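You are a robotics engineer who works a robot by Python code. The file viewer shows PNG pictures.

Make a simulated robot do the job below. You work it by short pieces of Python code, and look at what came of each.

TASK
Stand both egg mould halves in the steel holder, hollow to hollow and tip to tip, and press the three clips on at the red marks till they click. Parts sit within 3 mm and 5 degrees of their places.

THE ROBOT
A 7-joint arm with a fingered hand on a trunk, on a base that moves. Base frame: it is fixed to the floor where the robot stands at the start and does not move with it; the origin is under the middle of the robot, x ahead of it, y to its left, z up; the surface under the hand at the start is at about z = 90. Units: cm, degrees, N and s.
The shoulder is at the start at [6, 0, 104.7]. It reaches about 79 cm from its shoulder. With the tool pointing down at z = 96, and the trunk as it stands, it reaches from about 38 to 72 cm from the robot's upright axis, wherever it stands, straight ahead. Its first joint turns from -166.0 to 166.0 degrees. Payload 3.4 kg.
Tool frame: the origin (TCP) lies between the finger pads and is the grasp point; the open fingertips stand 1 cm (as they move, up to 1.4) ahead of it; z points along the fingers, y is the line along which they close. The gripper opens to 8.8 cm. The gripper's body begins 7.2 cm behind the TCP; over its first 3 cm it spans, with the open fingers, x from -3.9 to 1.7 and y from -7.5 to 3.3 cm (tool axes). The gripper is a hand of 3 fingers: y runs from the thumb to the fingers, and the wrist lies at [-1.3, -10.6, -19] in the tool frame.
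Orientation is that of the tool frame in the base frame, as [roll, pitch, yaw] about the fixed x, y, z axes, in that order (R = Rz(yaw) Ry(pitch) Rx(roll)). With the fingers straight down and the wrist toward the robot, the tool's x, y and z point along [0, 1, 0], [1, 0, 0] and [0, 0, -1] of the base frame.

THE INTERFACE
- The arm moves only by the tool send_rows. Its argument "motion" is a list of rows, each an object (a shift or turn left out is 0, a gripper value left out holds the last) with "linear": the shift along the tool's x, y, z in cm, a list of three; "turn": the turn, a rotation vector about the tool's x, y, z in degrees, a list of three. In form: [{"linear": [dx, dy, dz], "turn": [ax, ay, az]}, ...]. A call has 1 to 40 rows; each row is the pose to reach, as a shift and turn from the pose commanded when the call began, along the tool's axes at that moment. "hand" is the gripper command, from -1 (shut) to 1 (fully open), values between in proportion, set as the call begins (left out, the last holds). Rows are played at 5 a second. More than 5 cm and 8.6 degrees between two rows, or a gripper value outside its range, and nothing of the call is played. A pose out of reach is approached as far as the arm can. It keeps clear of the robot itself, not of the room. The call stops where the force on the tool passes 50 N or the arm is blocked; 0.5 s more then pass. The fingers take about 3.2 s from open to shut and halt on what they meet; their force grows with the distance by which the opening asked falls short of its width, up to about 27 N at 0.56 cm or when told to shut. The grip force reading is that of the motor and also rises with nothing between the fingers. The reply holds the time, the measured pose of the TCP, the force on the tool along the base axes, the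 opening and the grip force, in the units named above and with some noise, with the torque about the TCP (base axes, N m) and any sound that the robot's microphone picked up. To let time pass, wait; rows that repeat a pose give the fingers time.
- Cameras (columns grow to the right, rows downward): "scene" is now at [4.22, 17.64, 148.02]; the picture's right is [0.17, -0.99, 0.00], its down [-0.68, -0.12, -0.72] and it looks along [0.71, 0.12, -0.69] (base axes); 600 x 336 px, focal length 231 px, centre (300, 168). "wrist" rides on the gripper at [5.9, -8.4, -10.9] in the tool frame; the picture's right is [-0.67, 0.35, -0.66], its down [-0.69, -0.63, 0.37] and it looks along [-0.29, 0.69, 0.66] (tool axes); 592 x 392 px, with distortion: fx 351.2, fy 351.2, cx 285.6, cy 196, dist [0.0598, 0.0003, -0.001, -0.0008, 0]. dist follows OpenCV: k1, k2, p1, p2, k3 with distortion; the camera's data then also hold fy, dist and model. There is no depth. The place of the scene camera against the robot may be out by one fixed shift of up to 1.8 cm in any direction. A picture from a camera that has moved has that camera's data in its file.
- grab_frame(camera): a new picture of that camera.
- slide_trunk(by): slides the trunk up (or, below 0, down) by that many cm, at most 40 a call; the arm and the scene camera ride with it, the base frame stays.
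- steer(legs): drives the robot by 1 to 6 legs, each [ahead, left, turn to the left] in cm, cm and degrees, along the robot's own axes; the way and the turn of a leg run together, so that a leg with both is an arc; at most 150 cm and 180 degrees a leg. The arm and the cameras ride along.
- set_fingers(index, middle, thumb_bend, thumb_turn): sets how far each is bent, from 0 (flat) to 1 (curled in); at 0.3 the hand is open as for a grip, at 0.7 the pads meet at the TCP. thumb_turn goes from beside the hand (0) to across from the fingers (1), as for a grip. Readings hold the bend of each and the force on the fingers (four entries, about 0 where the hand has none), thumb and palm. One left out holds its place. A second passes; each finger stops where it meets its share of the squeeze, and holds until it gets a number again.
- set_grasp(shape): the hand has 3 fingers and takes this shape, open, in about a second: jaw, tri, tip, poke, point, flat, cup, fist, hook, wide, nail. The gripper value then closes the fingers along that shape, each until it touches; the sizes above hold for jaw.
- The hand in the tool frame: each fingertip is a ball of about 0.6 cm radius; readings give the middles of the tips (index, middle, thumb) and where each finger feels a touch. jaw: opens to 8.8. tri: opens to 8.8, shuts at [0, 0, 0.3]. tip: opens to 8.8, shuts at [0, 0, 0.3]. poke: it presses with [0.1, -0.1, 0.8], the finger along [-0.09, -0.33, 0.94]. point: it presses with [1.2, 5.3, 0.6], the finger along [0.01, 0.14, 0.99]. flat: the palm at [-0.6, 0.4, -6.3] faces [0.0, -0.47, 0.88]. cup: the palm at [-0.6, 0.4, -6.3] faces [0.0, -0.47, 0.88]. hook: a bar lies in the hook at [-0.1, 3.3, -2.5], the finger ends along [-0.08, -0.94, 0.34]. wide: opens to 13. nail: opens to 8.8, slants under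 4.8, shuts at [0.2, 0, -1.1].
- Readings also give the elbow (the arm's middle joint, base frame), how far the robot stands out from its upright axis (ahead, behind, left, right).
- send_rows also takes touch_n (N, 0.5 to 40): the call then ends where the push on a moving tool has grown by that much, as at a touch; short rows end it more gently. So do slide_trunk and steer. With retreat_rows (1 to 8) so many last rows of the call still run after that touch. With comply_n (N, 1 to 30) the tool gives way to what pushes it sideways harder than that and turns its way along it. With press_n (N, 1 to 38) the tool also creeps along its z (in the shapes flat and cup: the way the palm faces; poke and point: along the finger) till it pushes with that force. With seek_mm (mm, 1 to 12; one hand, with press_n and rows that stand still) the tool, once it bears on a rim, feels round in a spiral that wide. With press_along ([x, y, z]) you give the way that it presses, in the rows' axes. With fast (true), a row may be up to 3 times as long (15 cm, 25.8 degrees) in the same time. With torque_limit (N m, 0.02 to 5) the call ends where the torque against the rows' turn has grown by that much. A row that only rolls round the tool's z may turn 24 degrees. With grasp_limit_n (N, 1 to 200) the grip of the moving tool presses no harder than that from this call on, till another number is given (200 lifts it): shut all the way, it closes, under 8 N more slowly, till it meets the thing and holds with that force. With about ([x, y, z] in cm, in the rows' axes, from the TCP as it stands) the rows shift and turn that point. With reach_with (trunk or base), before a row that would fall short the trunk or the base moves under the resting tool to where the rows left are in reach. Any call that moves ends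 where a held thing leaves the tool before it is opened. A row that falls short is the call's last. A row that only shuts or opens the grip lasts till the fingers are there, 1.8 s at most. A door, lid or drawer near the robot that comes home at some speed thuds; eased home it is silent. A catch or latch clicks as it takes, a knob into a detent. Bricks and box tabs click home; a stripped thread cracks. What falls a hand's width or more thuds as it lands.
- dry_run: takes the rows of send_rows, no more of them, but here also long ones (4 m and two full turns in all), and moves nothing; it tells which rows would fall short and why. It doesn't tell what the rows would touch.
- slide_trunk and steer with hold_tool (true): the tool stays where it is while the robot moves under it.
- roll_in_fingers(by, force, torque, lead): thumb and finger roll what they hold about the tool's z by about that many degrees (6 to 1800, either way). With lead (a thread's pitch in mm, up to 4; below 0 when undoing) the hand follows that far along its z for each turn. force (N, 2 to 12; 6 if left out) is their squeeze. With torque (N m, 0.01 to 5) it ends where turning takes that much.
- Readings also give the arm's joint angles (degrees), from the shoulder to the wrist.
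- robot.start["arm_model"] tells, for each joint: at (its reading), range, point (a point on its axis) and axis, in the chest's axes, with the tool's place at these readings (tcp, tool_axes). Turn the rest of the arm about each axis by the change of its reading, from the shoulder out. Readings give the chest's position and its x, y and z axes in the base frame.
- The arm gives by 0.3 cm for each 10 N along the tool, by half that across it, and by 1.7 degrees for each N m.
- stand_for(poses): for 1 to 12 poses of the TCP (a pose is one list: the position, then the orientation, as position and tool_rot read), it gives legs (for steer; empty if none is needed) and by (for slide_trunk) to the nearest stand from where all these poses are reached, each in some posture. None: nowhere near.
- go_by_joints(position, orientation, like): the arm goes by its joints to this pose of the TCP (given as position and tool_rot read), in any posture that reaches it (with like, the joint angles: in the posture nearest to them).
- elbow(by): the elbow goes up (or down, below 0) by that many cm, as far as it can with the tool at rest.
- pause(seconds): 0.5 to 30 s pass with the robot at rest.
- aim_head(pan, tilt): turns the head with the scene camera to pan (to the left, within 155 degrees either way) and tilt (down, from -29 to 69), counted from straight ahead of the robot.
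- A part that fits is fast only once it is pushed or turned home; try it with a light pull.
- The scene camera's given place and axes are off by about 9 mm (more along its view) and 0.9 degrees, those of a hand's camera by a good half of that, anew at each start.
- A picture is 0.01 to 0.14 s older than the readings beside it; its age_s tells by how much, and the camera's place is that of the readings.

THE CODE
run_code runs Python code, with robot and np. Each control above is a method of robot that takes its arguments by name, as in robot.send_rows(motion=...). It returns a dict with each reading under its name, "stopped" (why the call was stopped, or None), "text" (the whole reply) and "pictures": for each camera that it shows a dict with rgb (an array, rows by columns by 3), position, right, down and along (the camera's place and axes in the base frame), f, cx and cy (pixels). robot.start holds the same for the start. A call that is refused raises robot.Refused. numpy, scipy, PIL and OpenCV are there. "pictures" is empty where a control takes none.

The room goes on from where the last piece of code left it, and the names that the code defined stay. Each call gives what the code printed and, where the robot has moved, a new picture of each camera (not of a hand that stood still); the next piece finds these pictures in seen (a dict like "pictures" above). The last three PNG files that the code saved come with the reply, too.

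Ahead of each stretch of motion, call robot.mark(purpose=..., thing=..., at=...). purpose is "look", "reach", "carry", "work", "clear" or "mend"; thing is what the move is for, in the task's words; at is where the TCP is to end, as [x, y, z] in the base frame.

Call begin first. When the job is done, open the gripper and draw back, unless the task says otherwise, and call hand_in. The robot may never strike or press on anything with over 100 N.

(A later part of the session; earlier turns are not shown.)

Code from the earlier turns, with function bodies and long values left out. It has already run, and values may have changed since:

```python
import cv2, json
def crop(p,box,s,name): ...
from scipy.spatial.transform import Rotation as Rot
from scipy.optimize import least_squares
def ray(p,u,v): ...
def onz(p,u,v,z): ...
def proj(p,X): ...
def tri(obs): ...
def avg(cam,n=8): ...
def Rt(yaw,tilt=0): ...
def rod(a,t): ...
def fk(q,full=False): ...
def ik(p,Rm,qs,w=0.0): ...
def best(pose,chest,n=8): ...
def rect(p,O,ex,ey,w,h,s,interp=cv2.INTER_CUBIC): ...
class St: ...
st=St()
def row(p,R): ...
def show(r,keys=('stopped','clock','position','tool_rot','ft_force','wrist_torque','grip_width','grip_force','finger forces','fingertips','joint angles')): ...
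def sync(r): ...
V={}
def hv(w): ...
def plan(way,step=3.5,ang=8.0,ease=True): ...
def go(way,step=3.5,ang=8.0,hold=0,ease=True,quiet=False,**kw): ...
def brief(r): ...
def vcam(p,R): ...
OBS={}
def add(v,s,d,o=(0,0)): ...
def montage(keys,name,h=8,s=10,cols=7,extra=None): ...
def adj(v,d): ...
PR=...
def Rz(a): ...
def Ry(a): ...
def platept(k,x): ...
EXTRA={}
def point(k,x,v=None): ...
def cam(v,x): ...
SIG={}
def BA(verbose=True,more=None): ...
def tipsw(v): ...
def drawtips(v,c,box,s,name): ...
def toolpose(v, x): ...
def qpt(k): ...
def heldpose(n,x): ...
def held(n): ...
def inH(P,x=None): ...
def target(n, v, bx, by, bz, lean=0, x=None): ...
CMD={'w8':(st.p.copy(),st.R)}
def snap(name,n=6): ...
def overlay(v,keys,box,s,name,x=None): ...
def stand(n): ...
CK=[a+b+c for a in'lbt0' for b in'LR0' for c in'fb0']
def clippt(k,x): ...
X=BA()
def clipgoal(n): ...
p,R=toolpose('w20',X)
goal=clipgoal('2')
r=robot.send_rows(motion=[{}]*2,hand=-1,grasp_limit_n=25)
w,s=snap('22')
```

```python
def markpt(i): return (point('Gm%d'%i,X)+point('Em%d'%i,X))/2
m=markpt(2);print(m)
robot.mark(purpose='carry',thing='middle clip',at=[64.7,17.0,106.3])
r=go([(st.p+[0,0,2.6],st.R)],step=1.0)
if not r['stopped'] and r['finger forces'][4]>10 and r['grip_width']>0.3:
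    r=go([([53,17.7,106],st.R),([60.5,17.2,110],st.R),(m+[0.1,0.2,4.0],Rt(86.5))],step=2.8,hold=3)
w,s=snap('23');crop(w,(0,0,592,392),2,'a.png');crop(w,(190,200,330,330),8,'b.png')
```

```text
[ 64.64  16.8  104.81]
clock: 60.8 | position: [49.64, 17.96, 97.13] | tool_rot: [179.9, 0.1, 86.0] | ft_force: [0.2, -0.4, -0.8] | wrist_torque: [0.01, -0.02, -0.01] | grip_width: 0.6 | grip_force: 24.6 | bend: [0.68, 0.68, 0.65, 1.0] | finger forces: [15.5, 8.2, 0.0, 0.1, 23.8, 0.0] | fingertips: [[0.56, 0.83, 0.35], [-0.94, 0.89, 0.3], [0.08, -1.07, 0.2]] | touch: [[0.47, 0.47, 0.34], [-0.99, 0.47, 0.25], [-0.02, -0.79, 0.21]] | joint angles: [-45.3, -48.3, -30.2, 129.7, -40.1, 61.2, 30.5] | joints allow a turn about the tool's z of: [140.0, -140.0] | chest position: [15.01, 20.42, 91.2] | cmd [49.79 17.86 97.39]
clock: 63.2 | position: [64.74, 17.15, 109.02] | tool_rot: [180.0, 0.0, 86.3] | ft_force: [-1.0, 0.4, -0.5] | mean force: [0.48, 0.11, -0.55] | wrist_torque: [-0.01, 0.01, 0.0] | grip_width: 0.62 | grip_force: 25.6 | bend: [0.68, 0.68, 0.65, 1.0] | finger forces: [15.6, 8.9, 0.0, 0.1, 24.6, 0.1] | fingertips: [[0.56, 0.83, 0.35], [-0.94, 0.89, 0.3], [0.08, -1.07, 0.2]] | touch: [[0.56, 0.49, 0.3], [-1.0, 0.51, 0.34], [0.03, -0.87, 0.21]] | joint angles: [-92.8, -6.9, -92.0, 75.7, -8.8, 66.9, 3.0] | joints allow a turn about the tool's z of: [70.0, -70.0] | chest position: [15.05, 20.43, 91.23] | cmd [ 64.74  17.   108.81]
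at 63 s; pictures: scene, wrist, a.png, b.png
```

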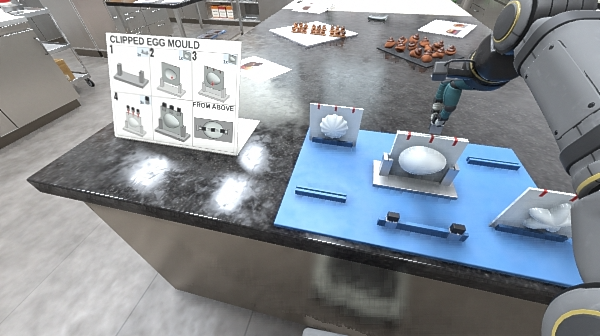

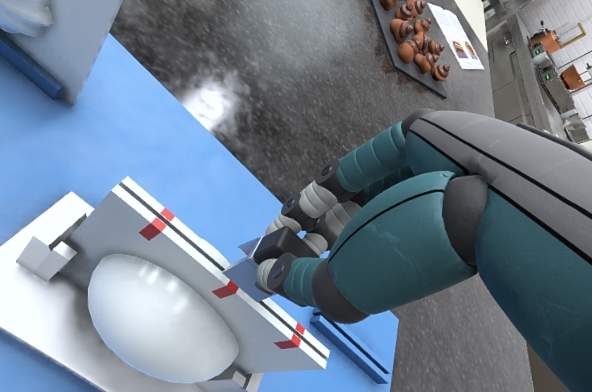

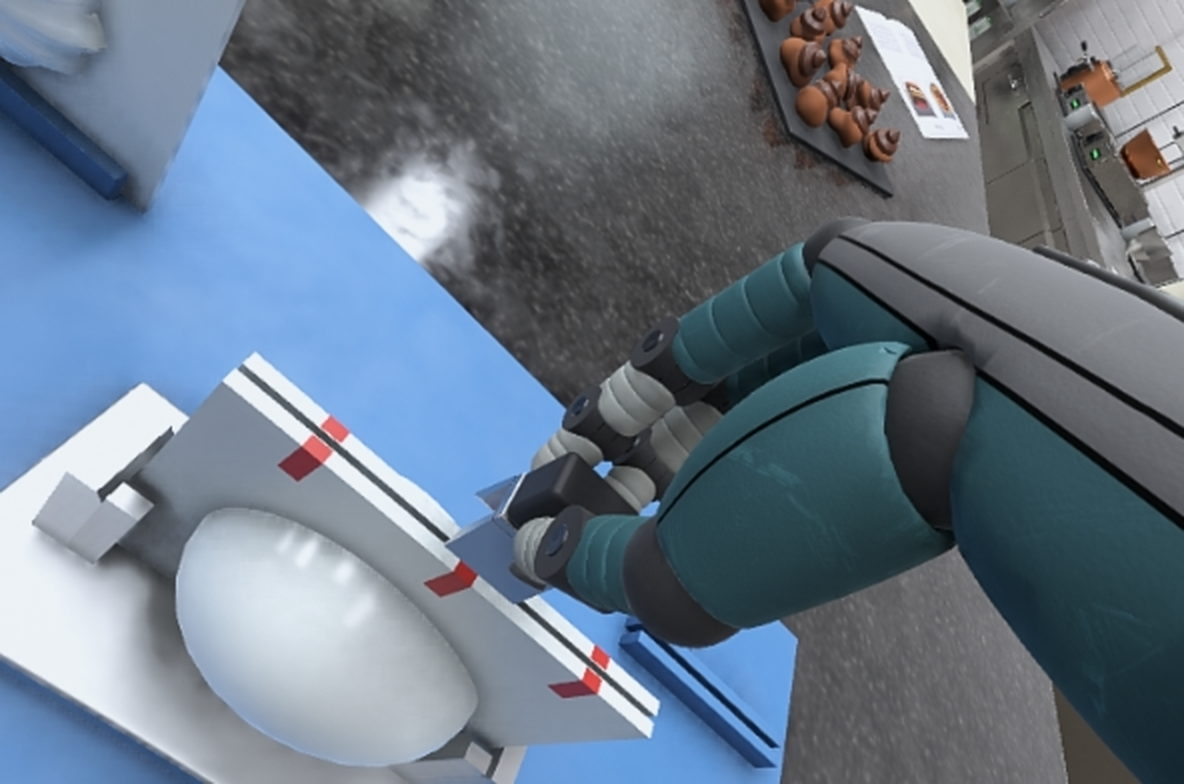

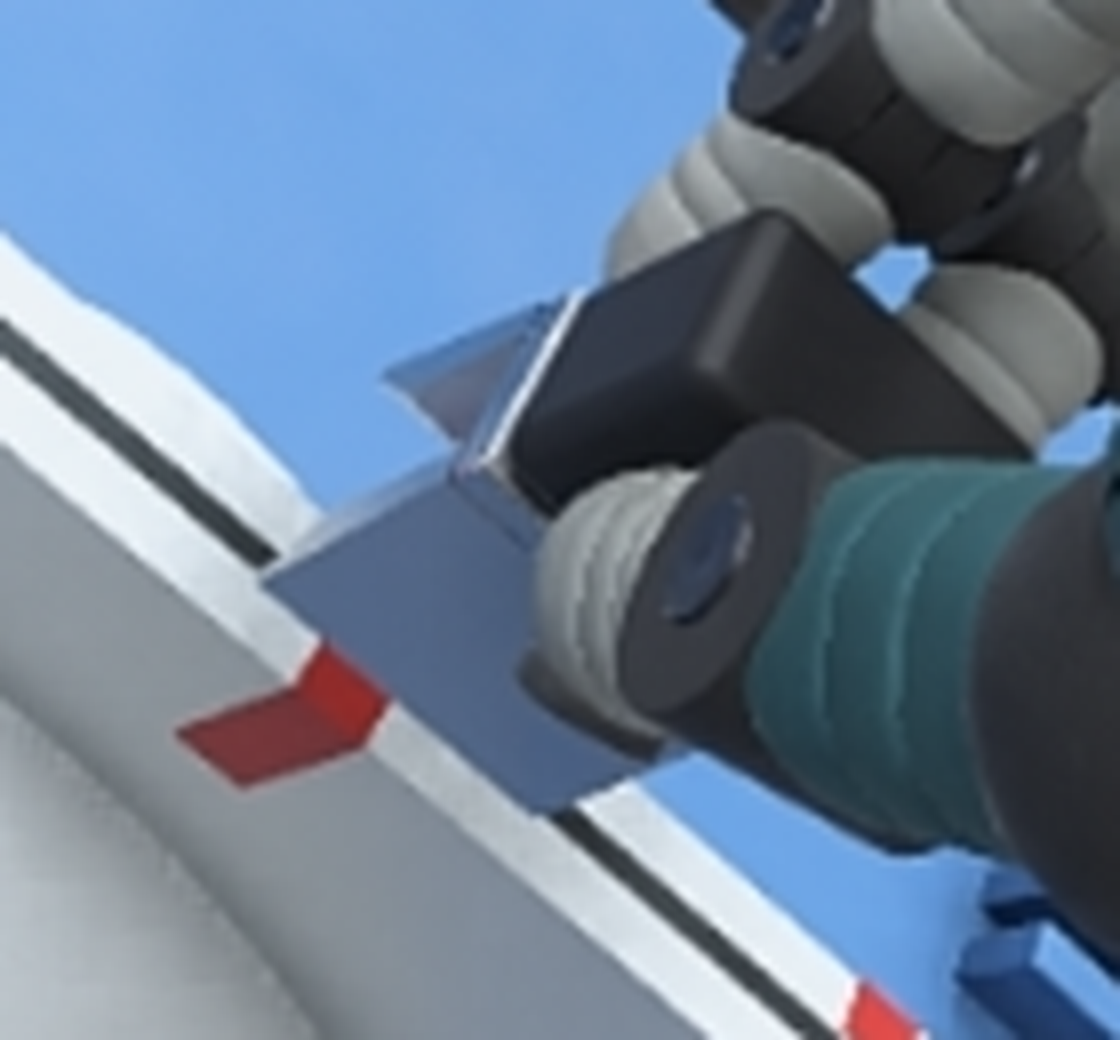

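```python
def heldclip(n):
    for i in range(3): PR[n+'p%d'%i]=((-.22,-.1,1.4)[i],.3);PR[n+'q%d'%i]=(0,4)
    def mk(k):
        def f(x,v):
            p,R=toolpose('w'+v[1:],x);a,B=heldpose(n,x);return p+R@(a+B@clippt(k,x))
        return f
    for k in CK: EXTRA[n+k]=mk(k)
def local(views,free,more=None):
    pr={k:PR[k] for k in free}
    for v in views:
        for i in range(6): pr[v+'_%d'%i]=(0,.08 if i<3 else .1)
    names=list(pr);m=np.array([pr[k][0] for k in names],float);sg=np.array([pr[k][1] for k in names],float);ob={k:u for k,u in OBS.items() if k[0] in views}
    def f(z):
        x=dict(X);x.update(zip(names,m+z*sg));cs={v:cam(v,x) for v in views}
        return np.r_[np.concatenate([(proj(cs[v],point(k,x,v))[0]-uv)/SIG.get((v,k),.6) for (v,k),uv in ob.items()]),z,more(x) if more else []]
    s=least_squares(f,np.zeros(len(m)),loss='soft_l1',f_scale=2);X.update(zip(names,m+s.x*sg));sd=np.sqrt(np.diag(np.linalg.inv(s.jac.T@s.jac)))*sg
    print(', '.join('%s=%.2f±%.2f'%(k,X[k],e) for k,e in zip(names,sd)))
    rs=s.fun[:2*len(ob)].reshape(-1,2);print('rms',np.sqrt((rs**2).mean()),[(k,r.round(1).tolist()) for k,r in zip(ob,rs) if np.abs(r).max()>2])
heldclip('M')
add('w23',8,{'MlLf':(260,580),'MlRf':(535,818),'MlLb':(381,376),'MbLf':(484,462),'MbLb':(578,290),'MtLf':(700,372),'MtLb':(782,200)},(190,200))
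add('w22',4,{'MlLf':(289,489),'MlRf':(428,608),'MbLf':(402,429),'MbLb':(448,344),'MtLf':(510,385),'MtLb':(551,299),'1lRf':(20,264),'1bRf':(117,177),'3lLf':(643,792),'3bLf':(769,759)},(150,150))
add('w23',2,{'GTLf':(223,380),'ETLb':(254,352),'Gm1':(317,449),'Em1':(335,429),'Gm3':(592,682),'Em3':(601,657),'GTRf':(649,738),'ETRb':(661,703),'pLfo':(68,471),'pLfi':(96,492),'pLbi':(171,426),'pLfob':(31,523),'pLfib':(92,565),'qLf2':(155,505),'hBL':(142,382)})
for k in OBS:
    if k[1][:2]=='Mt': SIG[k]=1.2
HP=lambda n:[n+a+str(i) for a in'pq' for i in range(3)]
local(['w22','w23'],HP('M'),lambda x:(point('M000',x,'w22')-point('2000',x))/0.05)
for k in('M000','Ml00','Mt00','MlLf','MlRf','MlLb','MlRb'): print(k,inH(point(k,X,'w23')))
print(inH(markpt(2)))
montage([k for k in OBS if k[0] in('w22','w23')],'c.png')
```

```text
Mp0=-0.23±0.02, Mp1=-0.00±0.03, Mp2=1.31±0.05, Mq0=0.93±0.54, Mq1=0.11±0.41, Mq2=-0.44±0.62, w22_0=-0.02±0.03, w22_1=-0.09±0.03, w22_2=0.01±0.04, w22_3=-0.02±0.09, w22_4=0.00±0.09, w22_5=-0.03±0.09, w23_0=0.17±0.03, w23_1=0.06±0.03, w23_2=-0.08±0.03, w23_3=0.07±0.07, w23_4=0.01±0.07, w23_5=-0.00±0.07
rms 0.712799277990201 [(('w23', 'MlLb'), [1.5, -2.4])]
M000 [  0.11   0.13 107.56]
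Ml00 [  0.09   0.13 105.92]
Mt00 [  0.14   0.12 109.57]
MlLf [ -0.75   1.22 105.93]
MlRf [ -0.74  -0.96 105.92]
MlLb [  0.92   1.22 105.91]
MlRb [  0.93  -0.95 105.9 ]
[  0.04  -0.01 104.81]
at 63 s; pictures: c.png
```

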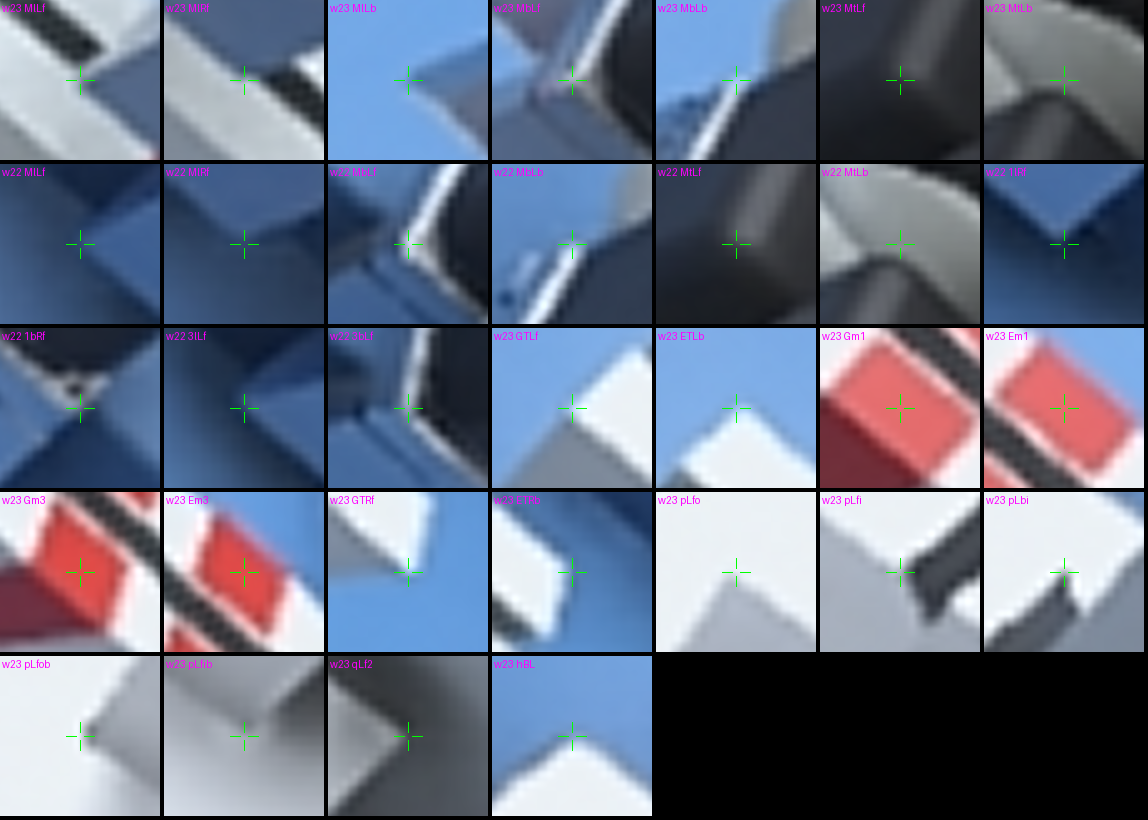

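```python
def ctarget(n,v,i,dz):
    p,R=toolpose(v,X);a,B=heldpose(n,X);Rp=Rz(X['Ha']);Rn=Rp@B.T;pn=markpt(i)+[-0.02,0,dz]-Rn@a;cp,cR=CMD[v]
    return cp+(pn-p),Rot.from_matrix(Rn@R.T)*cR
r=go([ctarget('M','w23',2,1.9),ctarget('M','w23',2,0.9)],step=0.3,ang=1,touch_n=4,hold=2)
w,s=snap('24')
ks=[k[1] for k in OBS if k[0]=='w23']
overlay('w24',ks,(0,100,420,392),3,'a.png')
for k in('M000','Ml00'): print(k,inH(point(k,X,'w24')))
```

```text
clock: 65.4 | position: [64.57, 16.73, 106.94] | tool_rot: [179.2, 0.2, 86.1] | ft_force: [0.3, 0.6, -0.3] | mean force: [-0.18, 0.0, -0.46] | wrist_torque: [0.01, -0.05, -0.01] | grip_width: 0.62 | grip_force: 24.8 | bend: [0.68, 0.68, 0.65, 1.0] | finger forces: [15.8, 9.1, 0.0, 0.1, 24.5, 0.0] | fingertips: [[0.56, 0.83, 0.35], [-0.94, 0.89, 0.3], [0.08, -1.07, 0.2]] | touch: [[0.54, 0.55, 0.27], [-1.01, 0.54, 0.33], [-0.03, -0.77, 0.13]] | joint angles: [-77.3, -9.3, -75.2, 82.4, -12.5, 62.2, 5.0] | joints allow a turn about the tool's z of: [90.0, -80.0] | chest position: [15.06, 20.43, 91.23] | cmd [ 64.62  16.87 106.97]
M000 [ -0.11  -0.3  105.46]
Ml00 [ -0.11  -0.3  103.82]
at 65 s; pictures: scene, wrist, a.png
```

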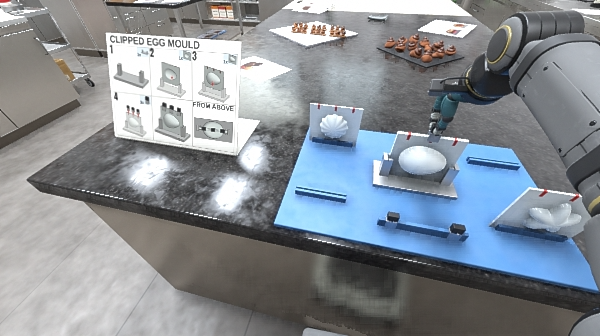

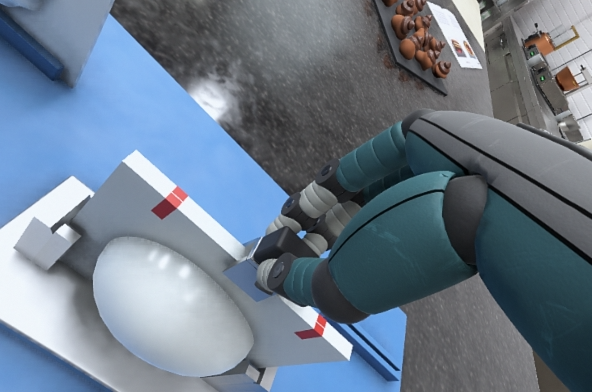

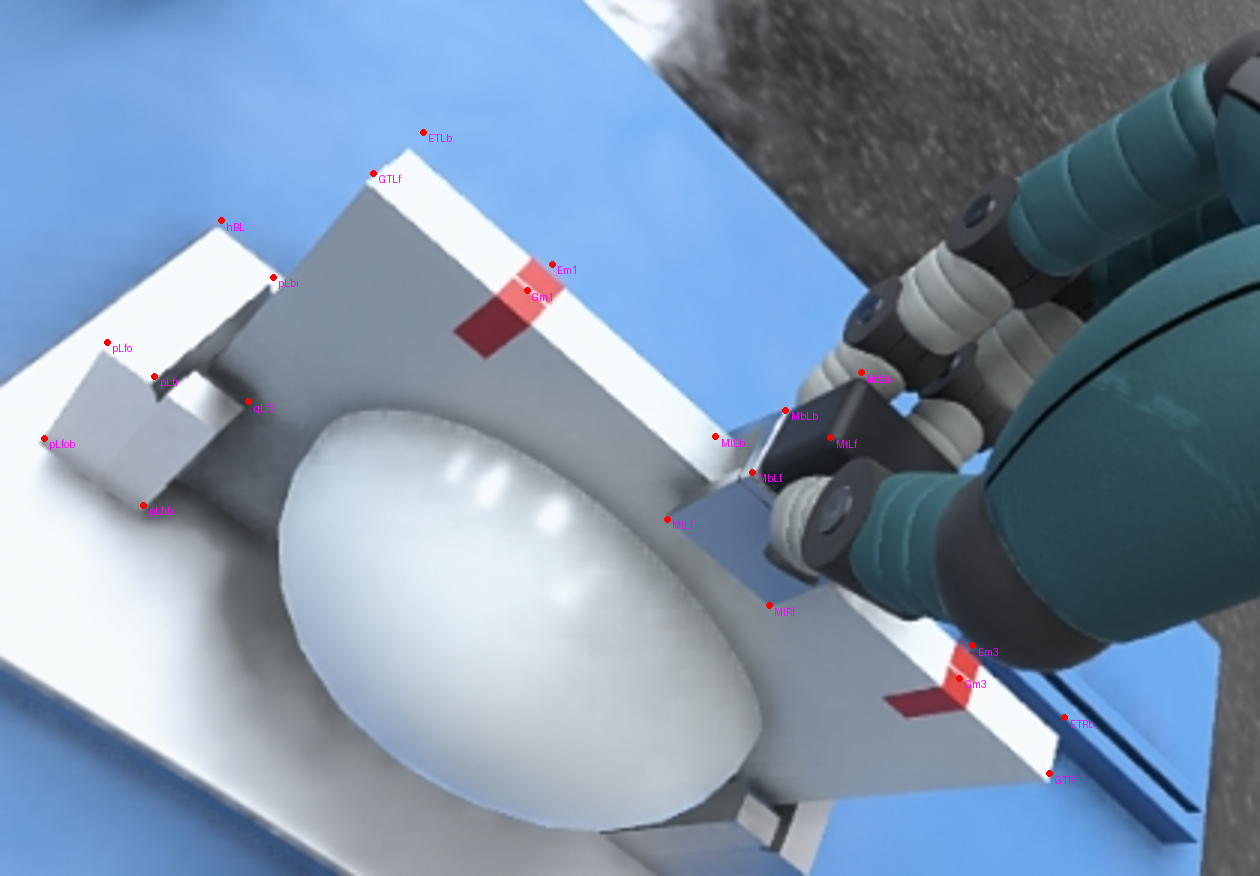

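```python
add('w24',3,{'GTLf':(367,184),'ETLb':(409,149),'Gm1':(523,298),'Em1':(541,281),'Gm3':(958,686),'Em3':(966,660),'GTRf':(1049,783),'ETRb':(1060,737),'pLfo':(103,349),'pLfi':(151,384),'pLbi':(270,284),'pLfob':(39,444),'pLfib':(139,512),'qLf2':(244,408),'hBL':(217,226)},(0,100))
for k in[k for k in OBS if k[1][0] in'GE' and k[0]!='w24']: OBS.pop(k)
PR.update(Gx=(X['Gx'],.1),Ex=(X['Ex']-.2,.2))
local(['w24'],['Gx','Ex'])
for k in('M000','Ml00','Gm2','Em2'): print(k,inH(point(k,X,'w24')))
montage([k for k in OBS if k[0] in('w24',)],'c.png')
```

```text
Gx=64.32±0.02, Ex=64.72±0.03, w24_0=0.08±0.04, w24_1=0.02±0.02, w24_2=0.04±0.02, w24_3=0.02±0.06, w24_4=-0.08±0.09, w24_5=-0.03±0.07
rms 0.5946276107233586 []
M000 [ -0.01  -0.27 105.51]
Ml00 [ -0.02  -0.27 103.87]
Gm2 [ -0.28  -0.01 104.78]
Em2 [  0.13  -0.03 104.85]
at 65 s; pictures: c.png
```

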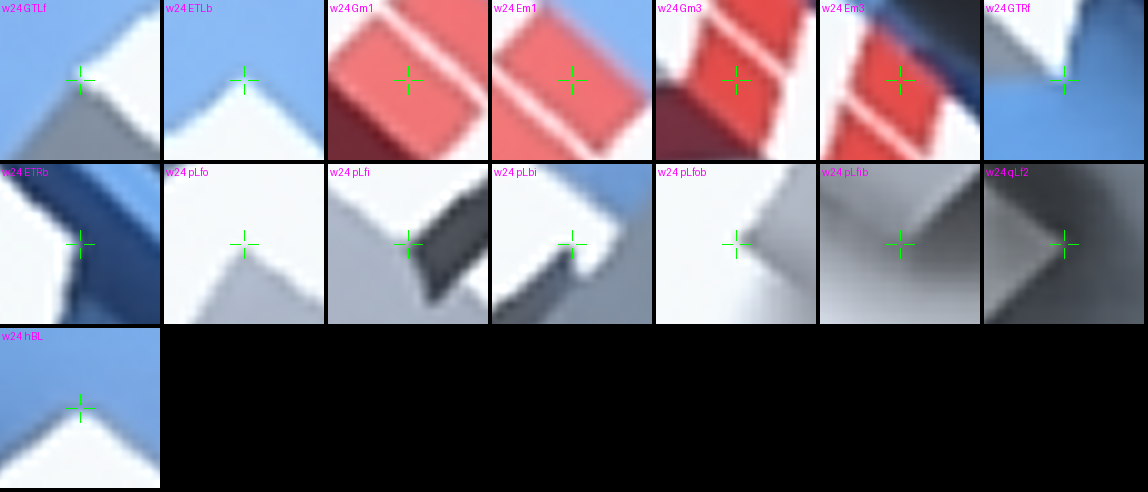

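```python
def track(v,ref,keys,h=7,sr=7):
    # find features of picture ref in picture v by patch matching around their predicted place
    c=cam(v,X);a=V[ref]['rgb'].astype(np.float32);b=V[v]['rgb'].astype(np.float32);S=4;out=[]
    def patch(im,u,h):
        g=(np.arange(2*h*S+1)/S-h).astype(np.float32);xx,yy=np.meshgrid(g+np.float32(u[0]-.5),g+np.float32(u[1]-.5));return cv2.remap(im,xx,yy,cv2.INTER_CUBIC,borderMode=cv2.BORDER_REPLICATE)
    for k in keys:
        if (ref,k) not in OBS: continue
        u=proj(c,point(k,X,v))[0]
        if not(4<u[0]<588 and 4<u[1]<388): continue
        m=cv2.matchTemplate(patch(b,u,h+sr),patch(a,OBS[(ref,k)],h),cv2.TM_CCOEFF_NORMED);_,mx,_,loc=cv2.minMaxLoc(m)
        if mx>0.93: OBS[(v,k)]=u+np.array(loc)/S-sr
        out.append('%s %.2f'%(k,mx))
    print(out)
MK=[k[1] for k in OBS if k[0]=='w24']
def check(v,n,ref='w24',free=()):
    track(v,ref,MK);local([v],list(free))
    for k in(n+'000',n+'l00'): print(k,inH(point(k,X,v)))
r=go([(st.p+[0,0.25,-0.15],st.R)],step=0.15,touch_n=4,hold=2)
w,s=snap('25');check('w25','M')
```

```text
clock: 66.6 | position: [64.53, 17.09, 106.68] | tool_rot: [179.2, 0.2, 86.1] | ft_force: [-0.5, 0.9, -0.4] | mean force: [0.78, 0.12, 0.04] | wrist_torque: [0.01, -0.01, -0.03] | grip_width: 0.62 | grip_force: 24.9 | bend: [0.68, 0.68, 0.65, 1.0] | finger forces: [16.2, 8.9, 0.0, 0.0, 24.7, 0.0] | fingertips: [[0.56, 0.83, 0.35], [-0.94, 0.89, 0.3], [0.08, -1.07, 0.2]] | touch: [[0.46, 0.59, 0.28], [-1.02, 0.5, 0.29], [0.03, -0.8, 0.19]] | joint angles: [-76.6, -9.5, -74.0, 83.0, -13.0, 61.9, 5.7] | joints allow a turn about the tool's z of: [100.0, -80.0] | chest position: [15.06, 20.43, 91.23] | cmd [ 64.62  17.12 106.82]
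['GTLf 0.99', 'ETLb 0.99', 'Gm1 0.99', 'Em1 0.98', 'Gm3 0.99', 'Em3 0.98', 'GTRf 0.99', 'ETRb 0.98', 'pLfo 0.99', 'pLfi 0.99', 'pLbi 0.96', 'pLfob 1.00', 'pLfib 0.99', 'qLf2 0.97', 'hBL 0.99']
w25_0=-0.01±0.03, w25_1=-0.04±0.03, w25_2=-0.14±0.02, w25_3=0.05±0.06, w25_4=0.05±0.07, w25_5=0.01±0.07
rms 0.6578486216313484 []
M000 [ -0.02  -0.01 105.33]
Ml00 [ -0.03  -0.01 103.69]
at 67 s; pictures: scene, wrist
```

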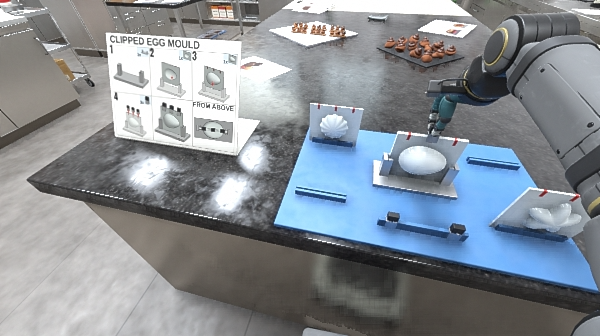

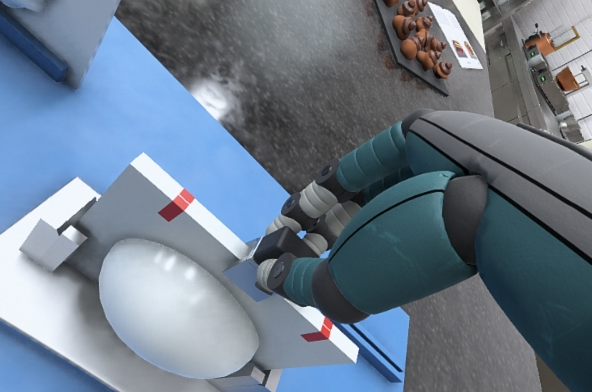

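```python
robot.mark(purpose='work',thing='middle clip',at=[64.55,17.05,106.15])
r=go([(st.p+[0,0,-1.25],st.R)],step=0.13,touch_n=20,ease=False)
w,s=snap('26');check('w26','M','w25')
overlay('w26',[k[1] for k in OBS if k[0]=='w23'],(170,190,350,360),6,'a.png')
```

```text
clock: 69.1 | position: [64.5, 17.11, 105.94] | tool_rot: [178.7, 0.1, 86.2] | ft_force: [2.4, -1.2, 12.2] | wrist_torque: [0.02, -0.06, -0.01] | grip_width: 0.68 | grip_force: 25.2 | bend: [0.68, 0.68, 0.64, 1.0] | finger forces: [18.9, 10.1, 0.0, 0.0, 25.8, 0.0] | fingertips: [[0.56, 0.83, 0.35], [-0.94, 0.89, 0.3], [0.08, -1.07, 0.2]] | touch: [[0.53, 0.48, 0.29], [-0.99, 0.47, 0.37], [-0.01, -0.79, 0.2]] | joint angles: [-74.3, -10.7, -70.8, 85.5, -14.9, 60.1, 7.1] | joints allow a turn about the tool's z of: [100.0, -90.0] | chest position: [15.17, 20.43, 91.23] | heard: snap | cmd [ 64.62  17.12 105.57]
['GTLf 0.99', 'ETLb 0.99', 'Gm1 0.95', 'Em1 0.98', 'Gm3 0.88', 'Em3 0.73', 'GTRf 0.97', 'ETRb 0.72', 'pLfo 0.99', 'pLfi 0.98', 'pLbi 0.86', 'pLfob 0.99', 'pLfib 0.98', 'qLf2 0.93', 'hBL 0.99']
w26_0=-0.02±0.03, w26_1=-0.04±0.03, w26_2=-0.01±0.03, w26_3=0.06±0.07, w26_4=0.05±0.08, w26_5=0.06±0.08
rms 1.3102745707466499 [(('w26', 'GTLf'), [4.1, 0.8]), (('w26', 'Gm1'), [2.0, 2.6])]
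M000 [ -0.07   0.03 104.64]
Ml00 [ -0.07   0.03 103.  ]
at 69 s; pictures: scene, wrist, a.png
```

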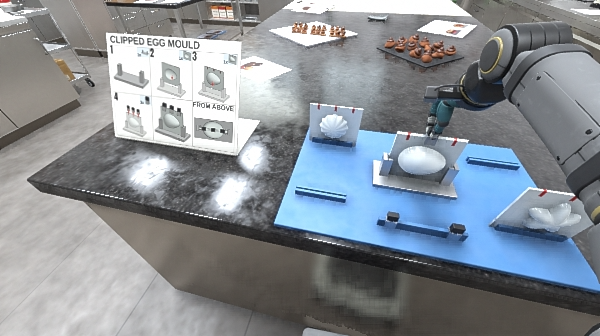

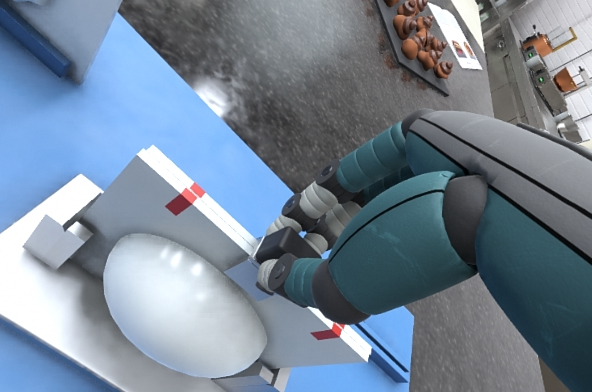

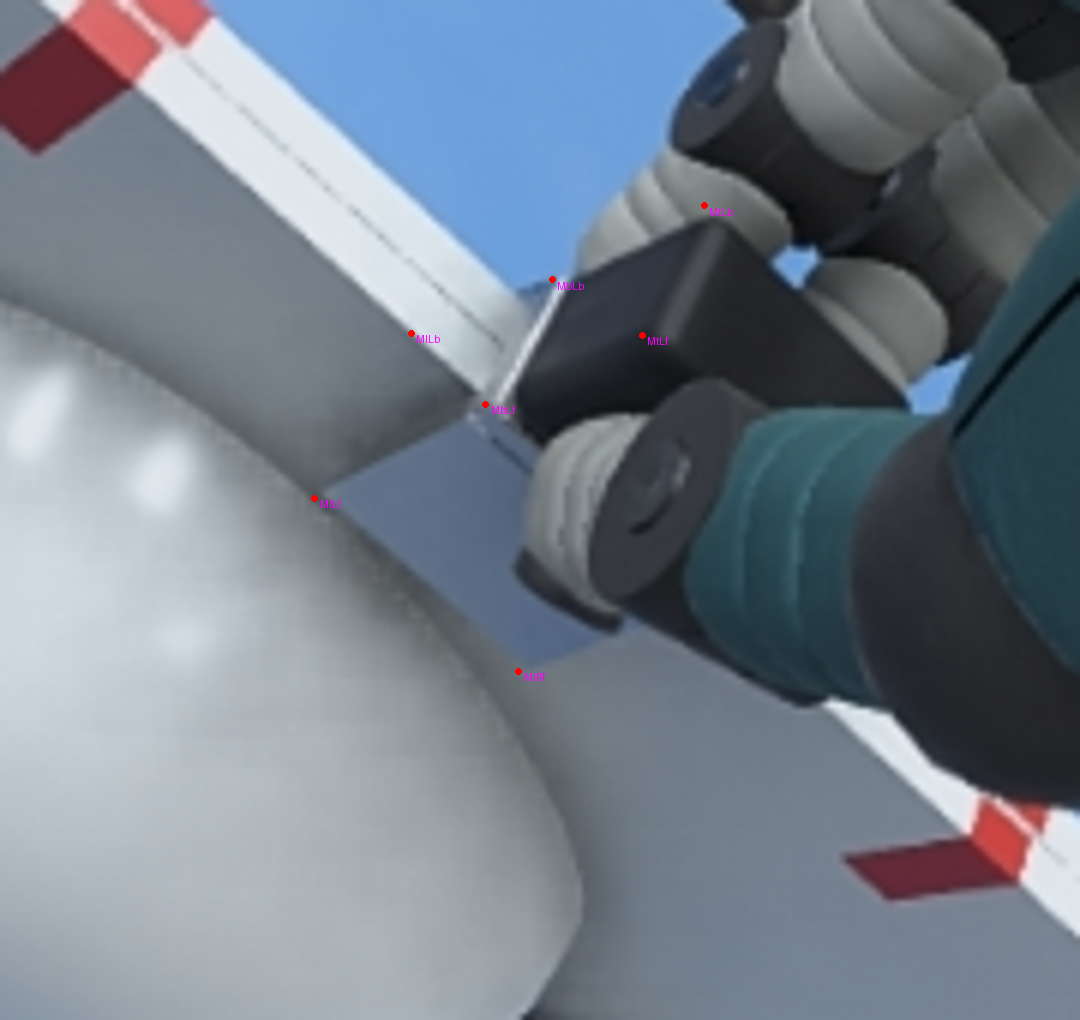

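```python
r=go([(st.p+[0,0,0.68],st.R)],step=0.2,hold=4,ease=False)
w,s=snap('27');check('w27','M','w25')
overlay('w27',[k[1] for k in OBS if k[0]=='w23'],(0,120,400,392),3,'a.png')
```

```text
clock: 70.7 | position: [64.59, 17.17, 106.08] | tool_rot: [179.1, 0.2, 86.1] | ft_force: [0.2, -1.5, -0.1] | mean force: [0.07, -0.9, -0.14] | wrist_torque: [0.0, -0.03, 0.0] | grip_width: 0.67 | grip_force: 24.9 | bend: [0.68, 0.68, 0.64, 1.0] | finger forces: [16.5, 8.6, 0.0, 0.0, 24.8, 0.1] | fingertips: [[0.56, 0.83, 0.35], [-0.94, 0.89, 0.3], [0.08, -1.07, 0.2]] | touch: [[0.47, 0.53, 0.33], [-0.95, 0.42, 0.26], [0.0, -0.87, 0.14]] | joint angles: [-75.4, -9.8, -72.6, 84.5, -13.5, 60.7, 6.2] | joints allow a turn about the tool's z of: [100.0, -90.0] | chest position: [15.2, 20.44, 91.21] | cmd [ 64.62  17.12 106.25]
['GTLf 1.00', 'ETLb 0.99', 'Gm1 0.94', 'Em1 0.97', 'Gm3 0.92', 'Em3 0.79', 'GTRf 0.97', 'ETRb 0.77', 'pLfo 0.99', 'pLfi 0.99', 'pLbi 0.86', 'pLfob 0.99', 'pLfib 0.99', 'qLf2 0.99', 'hBL 0.99']
w27_0=-0.06±0.03, w27_1=-0.08±0.03, w27_2=-0.09±0.03, w27_3=0.12±0.08, w27_4=-0.02±0.08, w27_5=-0.05±0.08
rms 1.8074036197321732 [(('w27', 'GTLf'), [5.4, 2.4]), (('w27', 'Gm1'), [3.3, 4.1])]
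M000 [ -0.02   0.08 104.72]
Ml00 [ -0.02   0.08 103.08]
at 71 s; pictures: scene, wrist, a.png
```

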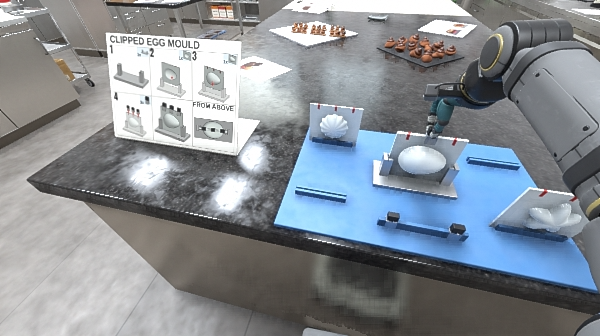

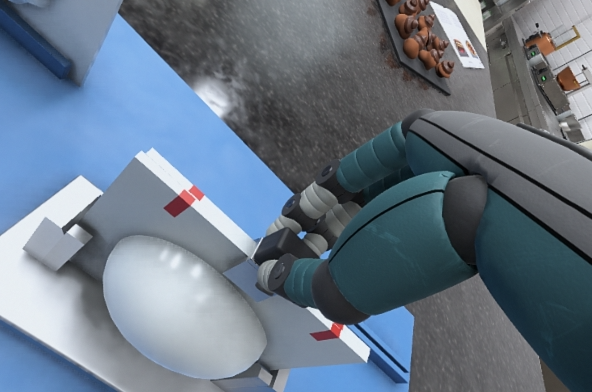

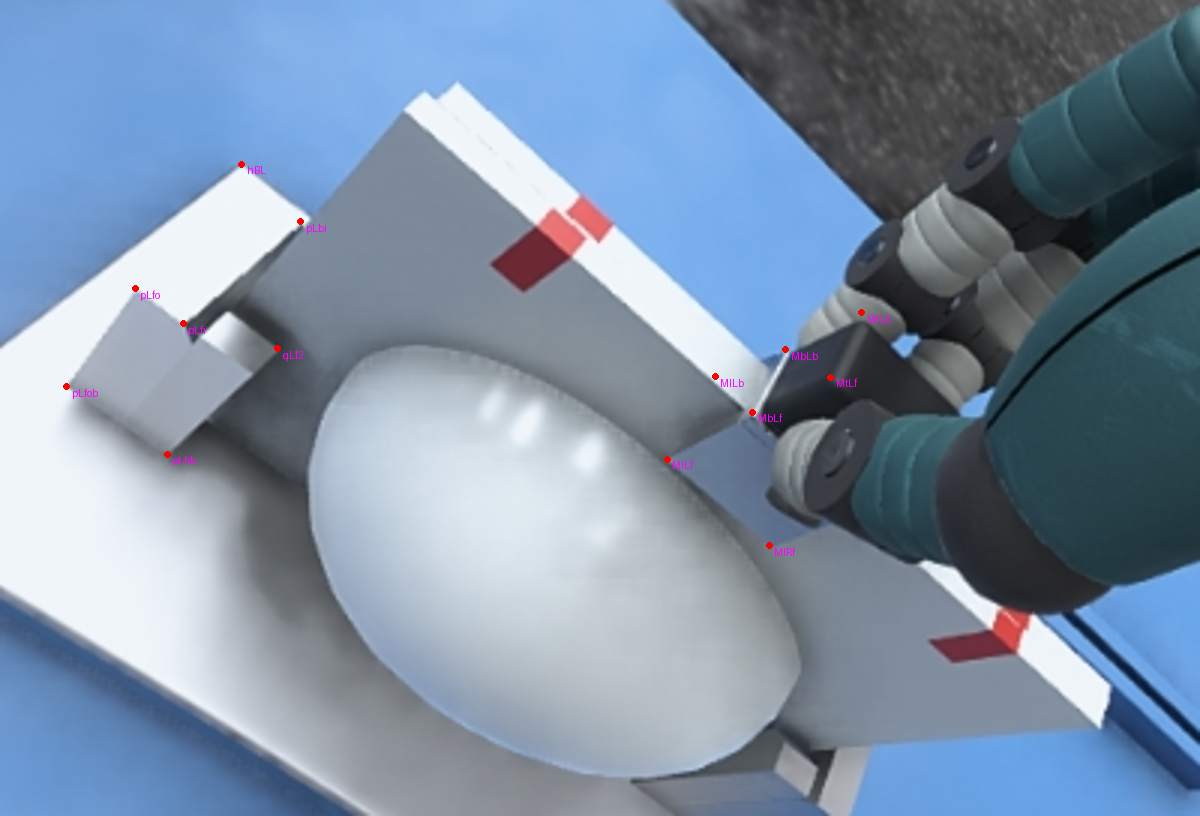

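```python
r=go([(st.p+[0,-0.08,0.3],st.R)],step=0.15,hold=5,ease=False)
w,s=snap('28')
def gcheck(v,ref):
    track(v,ref,MK);PR.update(Gx=(X['Gx'],.1),Ex=(X['Ex'],.1),Gy=(X['Gy'],.2),Gz=(-.06,.3));local([v],['Gx','Ex','Gy','Gz'])
    for k in('Gm2','Em2'): print(k,inH(point(k,X,v)))
gcheck('w28','w25');print(inH(point('M000',X,'w28')))
overlay('w28',[k[1] for k in OBS if k[0]=='w23'],(0,120,400,392),3,'a.png')
```

```text
clock: 72.4 | position: [64.53, 17.02, 106.52] | tool_rot: [179.1, 0.2, 86.1] | ft_force: [0.4, -0.1, -1.2] | mean force: [0.42, 0.17, -1.26] | wrist_torque: [-0.04, -0.01, -0.03] | grip_width: 0.67 | grip_force: 24.8 | bend: [0.68, 0.68, 0.64, 1.0] | finger forces: [16.5, 8.5, 0.0, 0.1, 24.8, 0.0] | fingertips: [[0.56, 0.83, 0.35], [-0.94, 0.89, 0.3], [0.08, -1.07, 0.2]] | touch: [[0.46, 0.52, 0.25], [-0.96, 0.49, 0.33], [-0.02, -0.79, 0.24]] | joint angles: [-75.9, -9.4, -73.6, 83.4, -12.7, 61.5, 5.6] | joints allow a turn about the tool's z of: [100.0, -90.0] | chest position: [15.21, 20.45, 91.21] | cmd [ 64.62  17.04 106.55]
['GTLf 0.99', 'ETLb 0.97', 'Gm1 0.82', 'Em1 0.77', 'Gm3 0.80', 'Em3 0.85', 'GTRf 0.96', 'ETRb 0.92', 'pLfo 0.99', 'pLfi 0.99', 'pLbi 0.98', 'pLfob 1.00', 'pLfib 1.00', 'qLf2 0.99', 'hBL 0.99']
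Gx=64.26±0.04, Ex=64.70±0.05, Gy=16.82±0.03, Gz=0.40±0.07, w28_0=0.05±0.04, w28_1=-0.11±0.04, w28_2=0.01±0.06, w28_3=0.10±0.09, w28_4=-0.03±0.08, w28_5=-0.07±0.09
rms 0.7036783291514362 []
Gm2 [ -0.34  -0.01 105.25]
Em2 [  0.1   -0.03 104.85]
[ -0.02  -0.04 105.12]
at 72 s; pictures: scene, wrist, a.png
```

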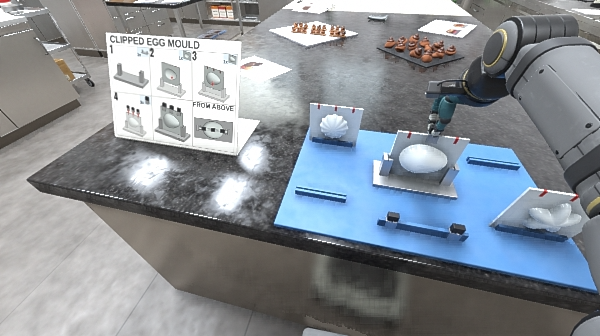

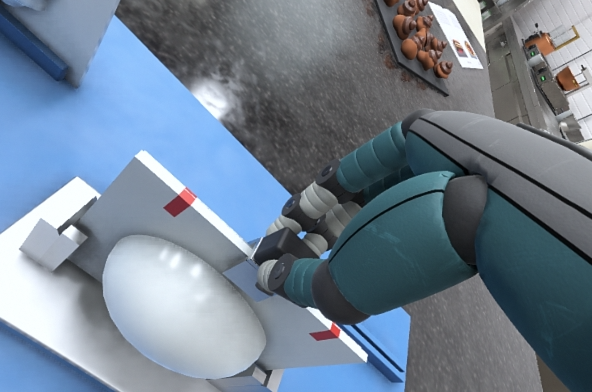

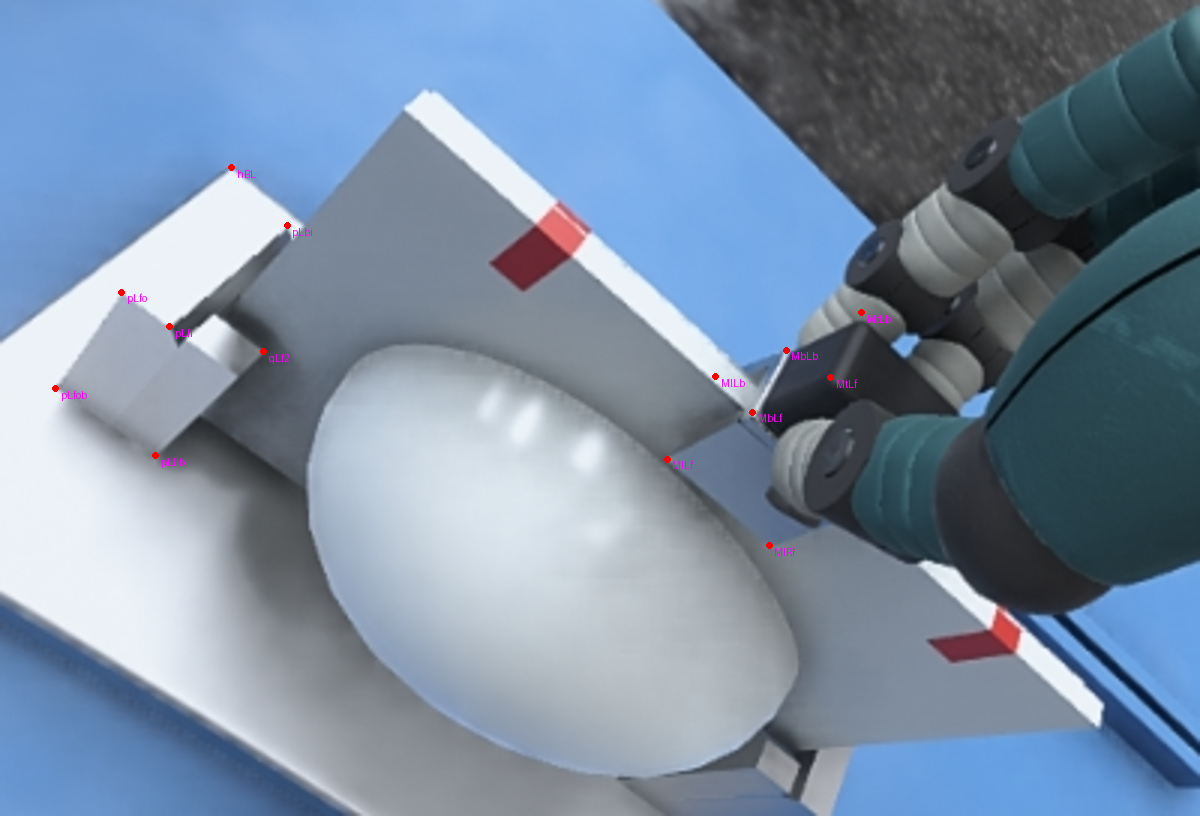

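```python
r=go([(st.p+[0,0,-0.62],st.R)],step=0.2,hold=2,ease=False)
robot.mark(purpose='clear',thing='middle clip',at=[64.5,17.0,109])
r=robot.send_rows(motion=[{}],hand=hv(3.2));st.r=r;brief(r)
r=go([(st.p+[0,0,3.3],st.R)],step=1.6)
w,s=snap('29');gcheck('w29','w24');crop(w,(0,120,400,392),3,'a.png')
goal=clipgoal('1')
robot.mark(purpose='reach',thing='left clip',at=goal.round(1).tolist())
r=go([([59,20,109.5],Rt(86.4)),([52,23.3,105],Rt(86.4)),(goal+[0,0,2.6],Rt(86.6))],step=2.8)
w,s=snap('30')
CKS=[k[1] for k in OBS if k[0]=='w20' and k[1][0] in'13Khp']
track('w30','w20',CKS);local(['w30'],[]);overlay('w30',CKS,(0,0,592,392),2,'b.png');print(toolpose('w30',X)[0],goal)
```

```text
clock: 73.7 | position: [64.51, 16.95, 106.15] | tool_rot: [179.1, 0.3, 86.2] | ft_force: [1.8, -0.3, 4.4] | mean force: [2.19, -0.67, 3.95] | wrist_torque: [-0.01, -0.04, 0.01] | grip_width: 0.67 | grip_force: 25.3 | bend: [0.68, 0.68, 0.64, 1.0] | finger forces: [17.6, 9.4, 0.0, 0.0, 24.6, 0.0] | fingertips: [[0.56, 0.83, 0.35], [-0.94, 0.89, 0.3], [0.08, -1.07, 0.2]] | touch: [[0.45, 0.45, 0.33], [-1.11, 0.48, 0.18], [-0.02, -0.79, 0.25]] | joint angles: [-74.2, -10.4, -71.2, 85.1, -14.3, 60.4, 6.6] | joints allow a turn about the tool's z of: [100.0, -90.0] | chest position: [15.2, 20.44, 91.22] | cmd [ 64.62  17.04 105.93]
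clock: 76.0 | position: [64.47, 16.96, 106.17] | tool_rot: [179.2, 0.2, 86.2] | ft_force: [-0.4, 0.2, 0.7] | mean force: [0.96, -0.3, 0.65] | wrist_torque: [0.02, -0.01, 0.0] | grip_width: 3.26 | grip_force: 0.0 | bend: [0.56, 0.56, 0.54, 1.0] | finger forces: [0.0, 0.0, 0.0, 0.1, 0.0, 0.1] | fingertips: [[0.49, 2.17, 0.32], [-0.93, 2.23, 0.34], [0.0, -2.26, 0.21]] | joint angles: [-74.4, -10.3, -71.6, 84.9, -14.0, 60.7, 6.3] | joints allow a turn about the tool's z of: [100.0, -90.0] | chest position: [15.2, 20.44, 91.21] | cmd [ 64.62  17.04 105.93]
clock: 77.4 | position: [64.68, 17.17, 109.17] | tool_rot: [179.2, 0.2, 86.2] | ft_force: [-0.7, 0.3, -0.1] | wrist_torque: [0.01, 0.03, 0.0] | grip_width: 3.28 | grip_force: 0.0 | bend: [0.56, 0.56, 0.54, 1.0] | finger forces: [0.0, 0.0, 0.0, 0.0, 0.1, 0.1] | fingertips: [[0.49, 2.17, 0.32], [-0.93, 2.23, 0.34], [0.0, -2.26, 0.21]] | joint angles: [-87.3, -7.5, -85.7, 76.3, -10.3, 66.5, 3.8] | joints allow a turn about the tool's z of: [90.0, -80.0] | chest position: [15.2, 20.45, 91.18] | cmd [ 64.62  17.04 109.23]
['GTLf 0.89', 'ETLb 0.99', 'Gm1 0.95', 'Em1 0.94', 'Gm3 0.43', 'Em3 0.39', 'GTRf 0.92', 'ETRb 0.84', 'pLfo 0.99', 'pLfi 0.98', 'pLbi 0.83', 'pLfob 0.99', 'pLfib 0.97', 'qLf2 0.98', 'hBL 0.99']
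Gx=64.27±0.09, Ex=64.69±0.03, Gy=16.80±0.04, Gz=-0.03±0.16, w29_0=0.06±0.04, w29_1=0.10±0.03, w29_2=0.01±0.07, w29_3=-0.01±0.08, w29_4=-0.03±0.09, w29_5=0.01±0.10
rms 0.5863265439737068 []
Gm2 [ -0.33  -0.03 104.82]
Em2 [  0.09  -0.03 104.85]
clock: 80.0 | position: [49.9, 24.07, 97.35] | tool_rot: [179.8, 0.0, 86.2] | ft_force: [-0.1, 0.1, 0.7] | wrist_torque: [0.01, -0.01, -0.03] | grip_width: 3.29 | grip_force: 0.1 | bend: [0.56, 0.56, 0.54, 1.0] | finger forces: [0.0, 0.0, 0.0, 0.1, 0.0, 0.0] | fingertips: [[0.49, 2.17, 0.32], [-0.93, 2.23, 0.34], [0.0, -2.26, 0.21]] | joint angles: [-51.6, -42.8, -24.5, 129.0, -40.4, 62.0, 42.6] | joints allow a turn about the tool's z of: [130.0, -150.0] | chest position: [15.11, 20.47, 91.13] | cmd [50.03 23.96 97.35]
['1lLf 0.92', '1lRf 0.91', '1bLf 0.87', '1bRf 0.44', '1tLf 0.81', '1tLb 0.98', '1tRb 0.94', '1tRf 0.59', 'KtLf 0.78', 'KtLb 0.48', 'KbLf 0.97', 'hFL 0.90', 'hBL 0.85', 'pLfob 0.98', 'pLfib 0.97', 'pLfo 0.78']
w30_0=0.01±0.04, w30_1=0.01±0.04, w30_2=-0.02±0.05, w30_3=0.05±0.10, w30_4=0.08±0.09, w30_5=0.07±0.09
rms 1.2114595253840794 [(('w30', 'pLfib'), [-3.0, 0.5])]
[49.89 24.09 97.34] [50.03 23.96 94.75]
at 80 s; pictures: scene, wrist, a.png, b.png
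```

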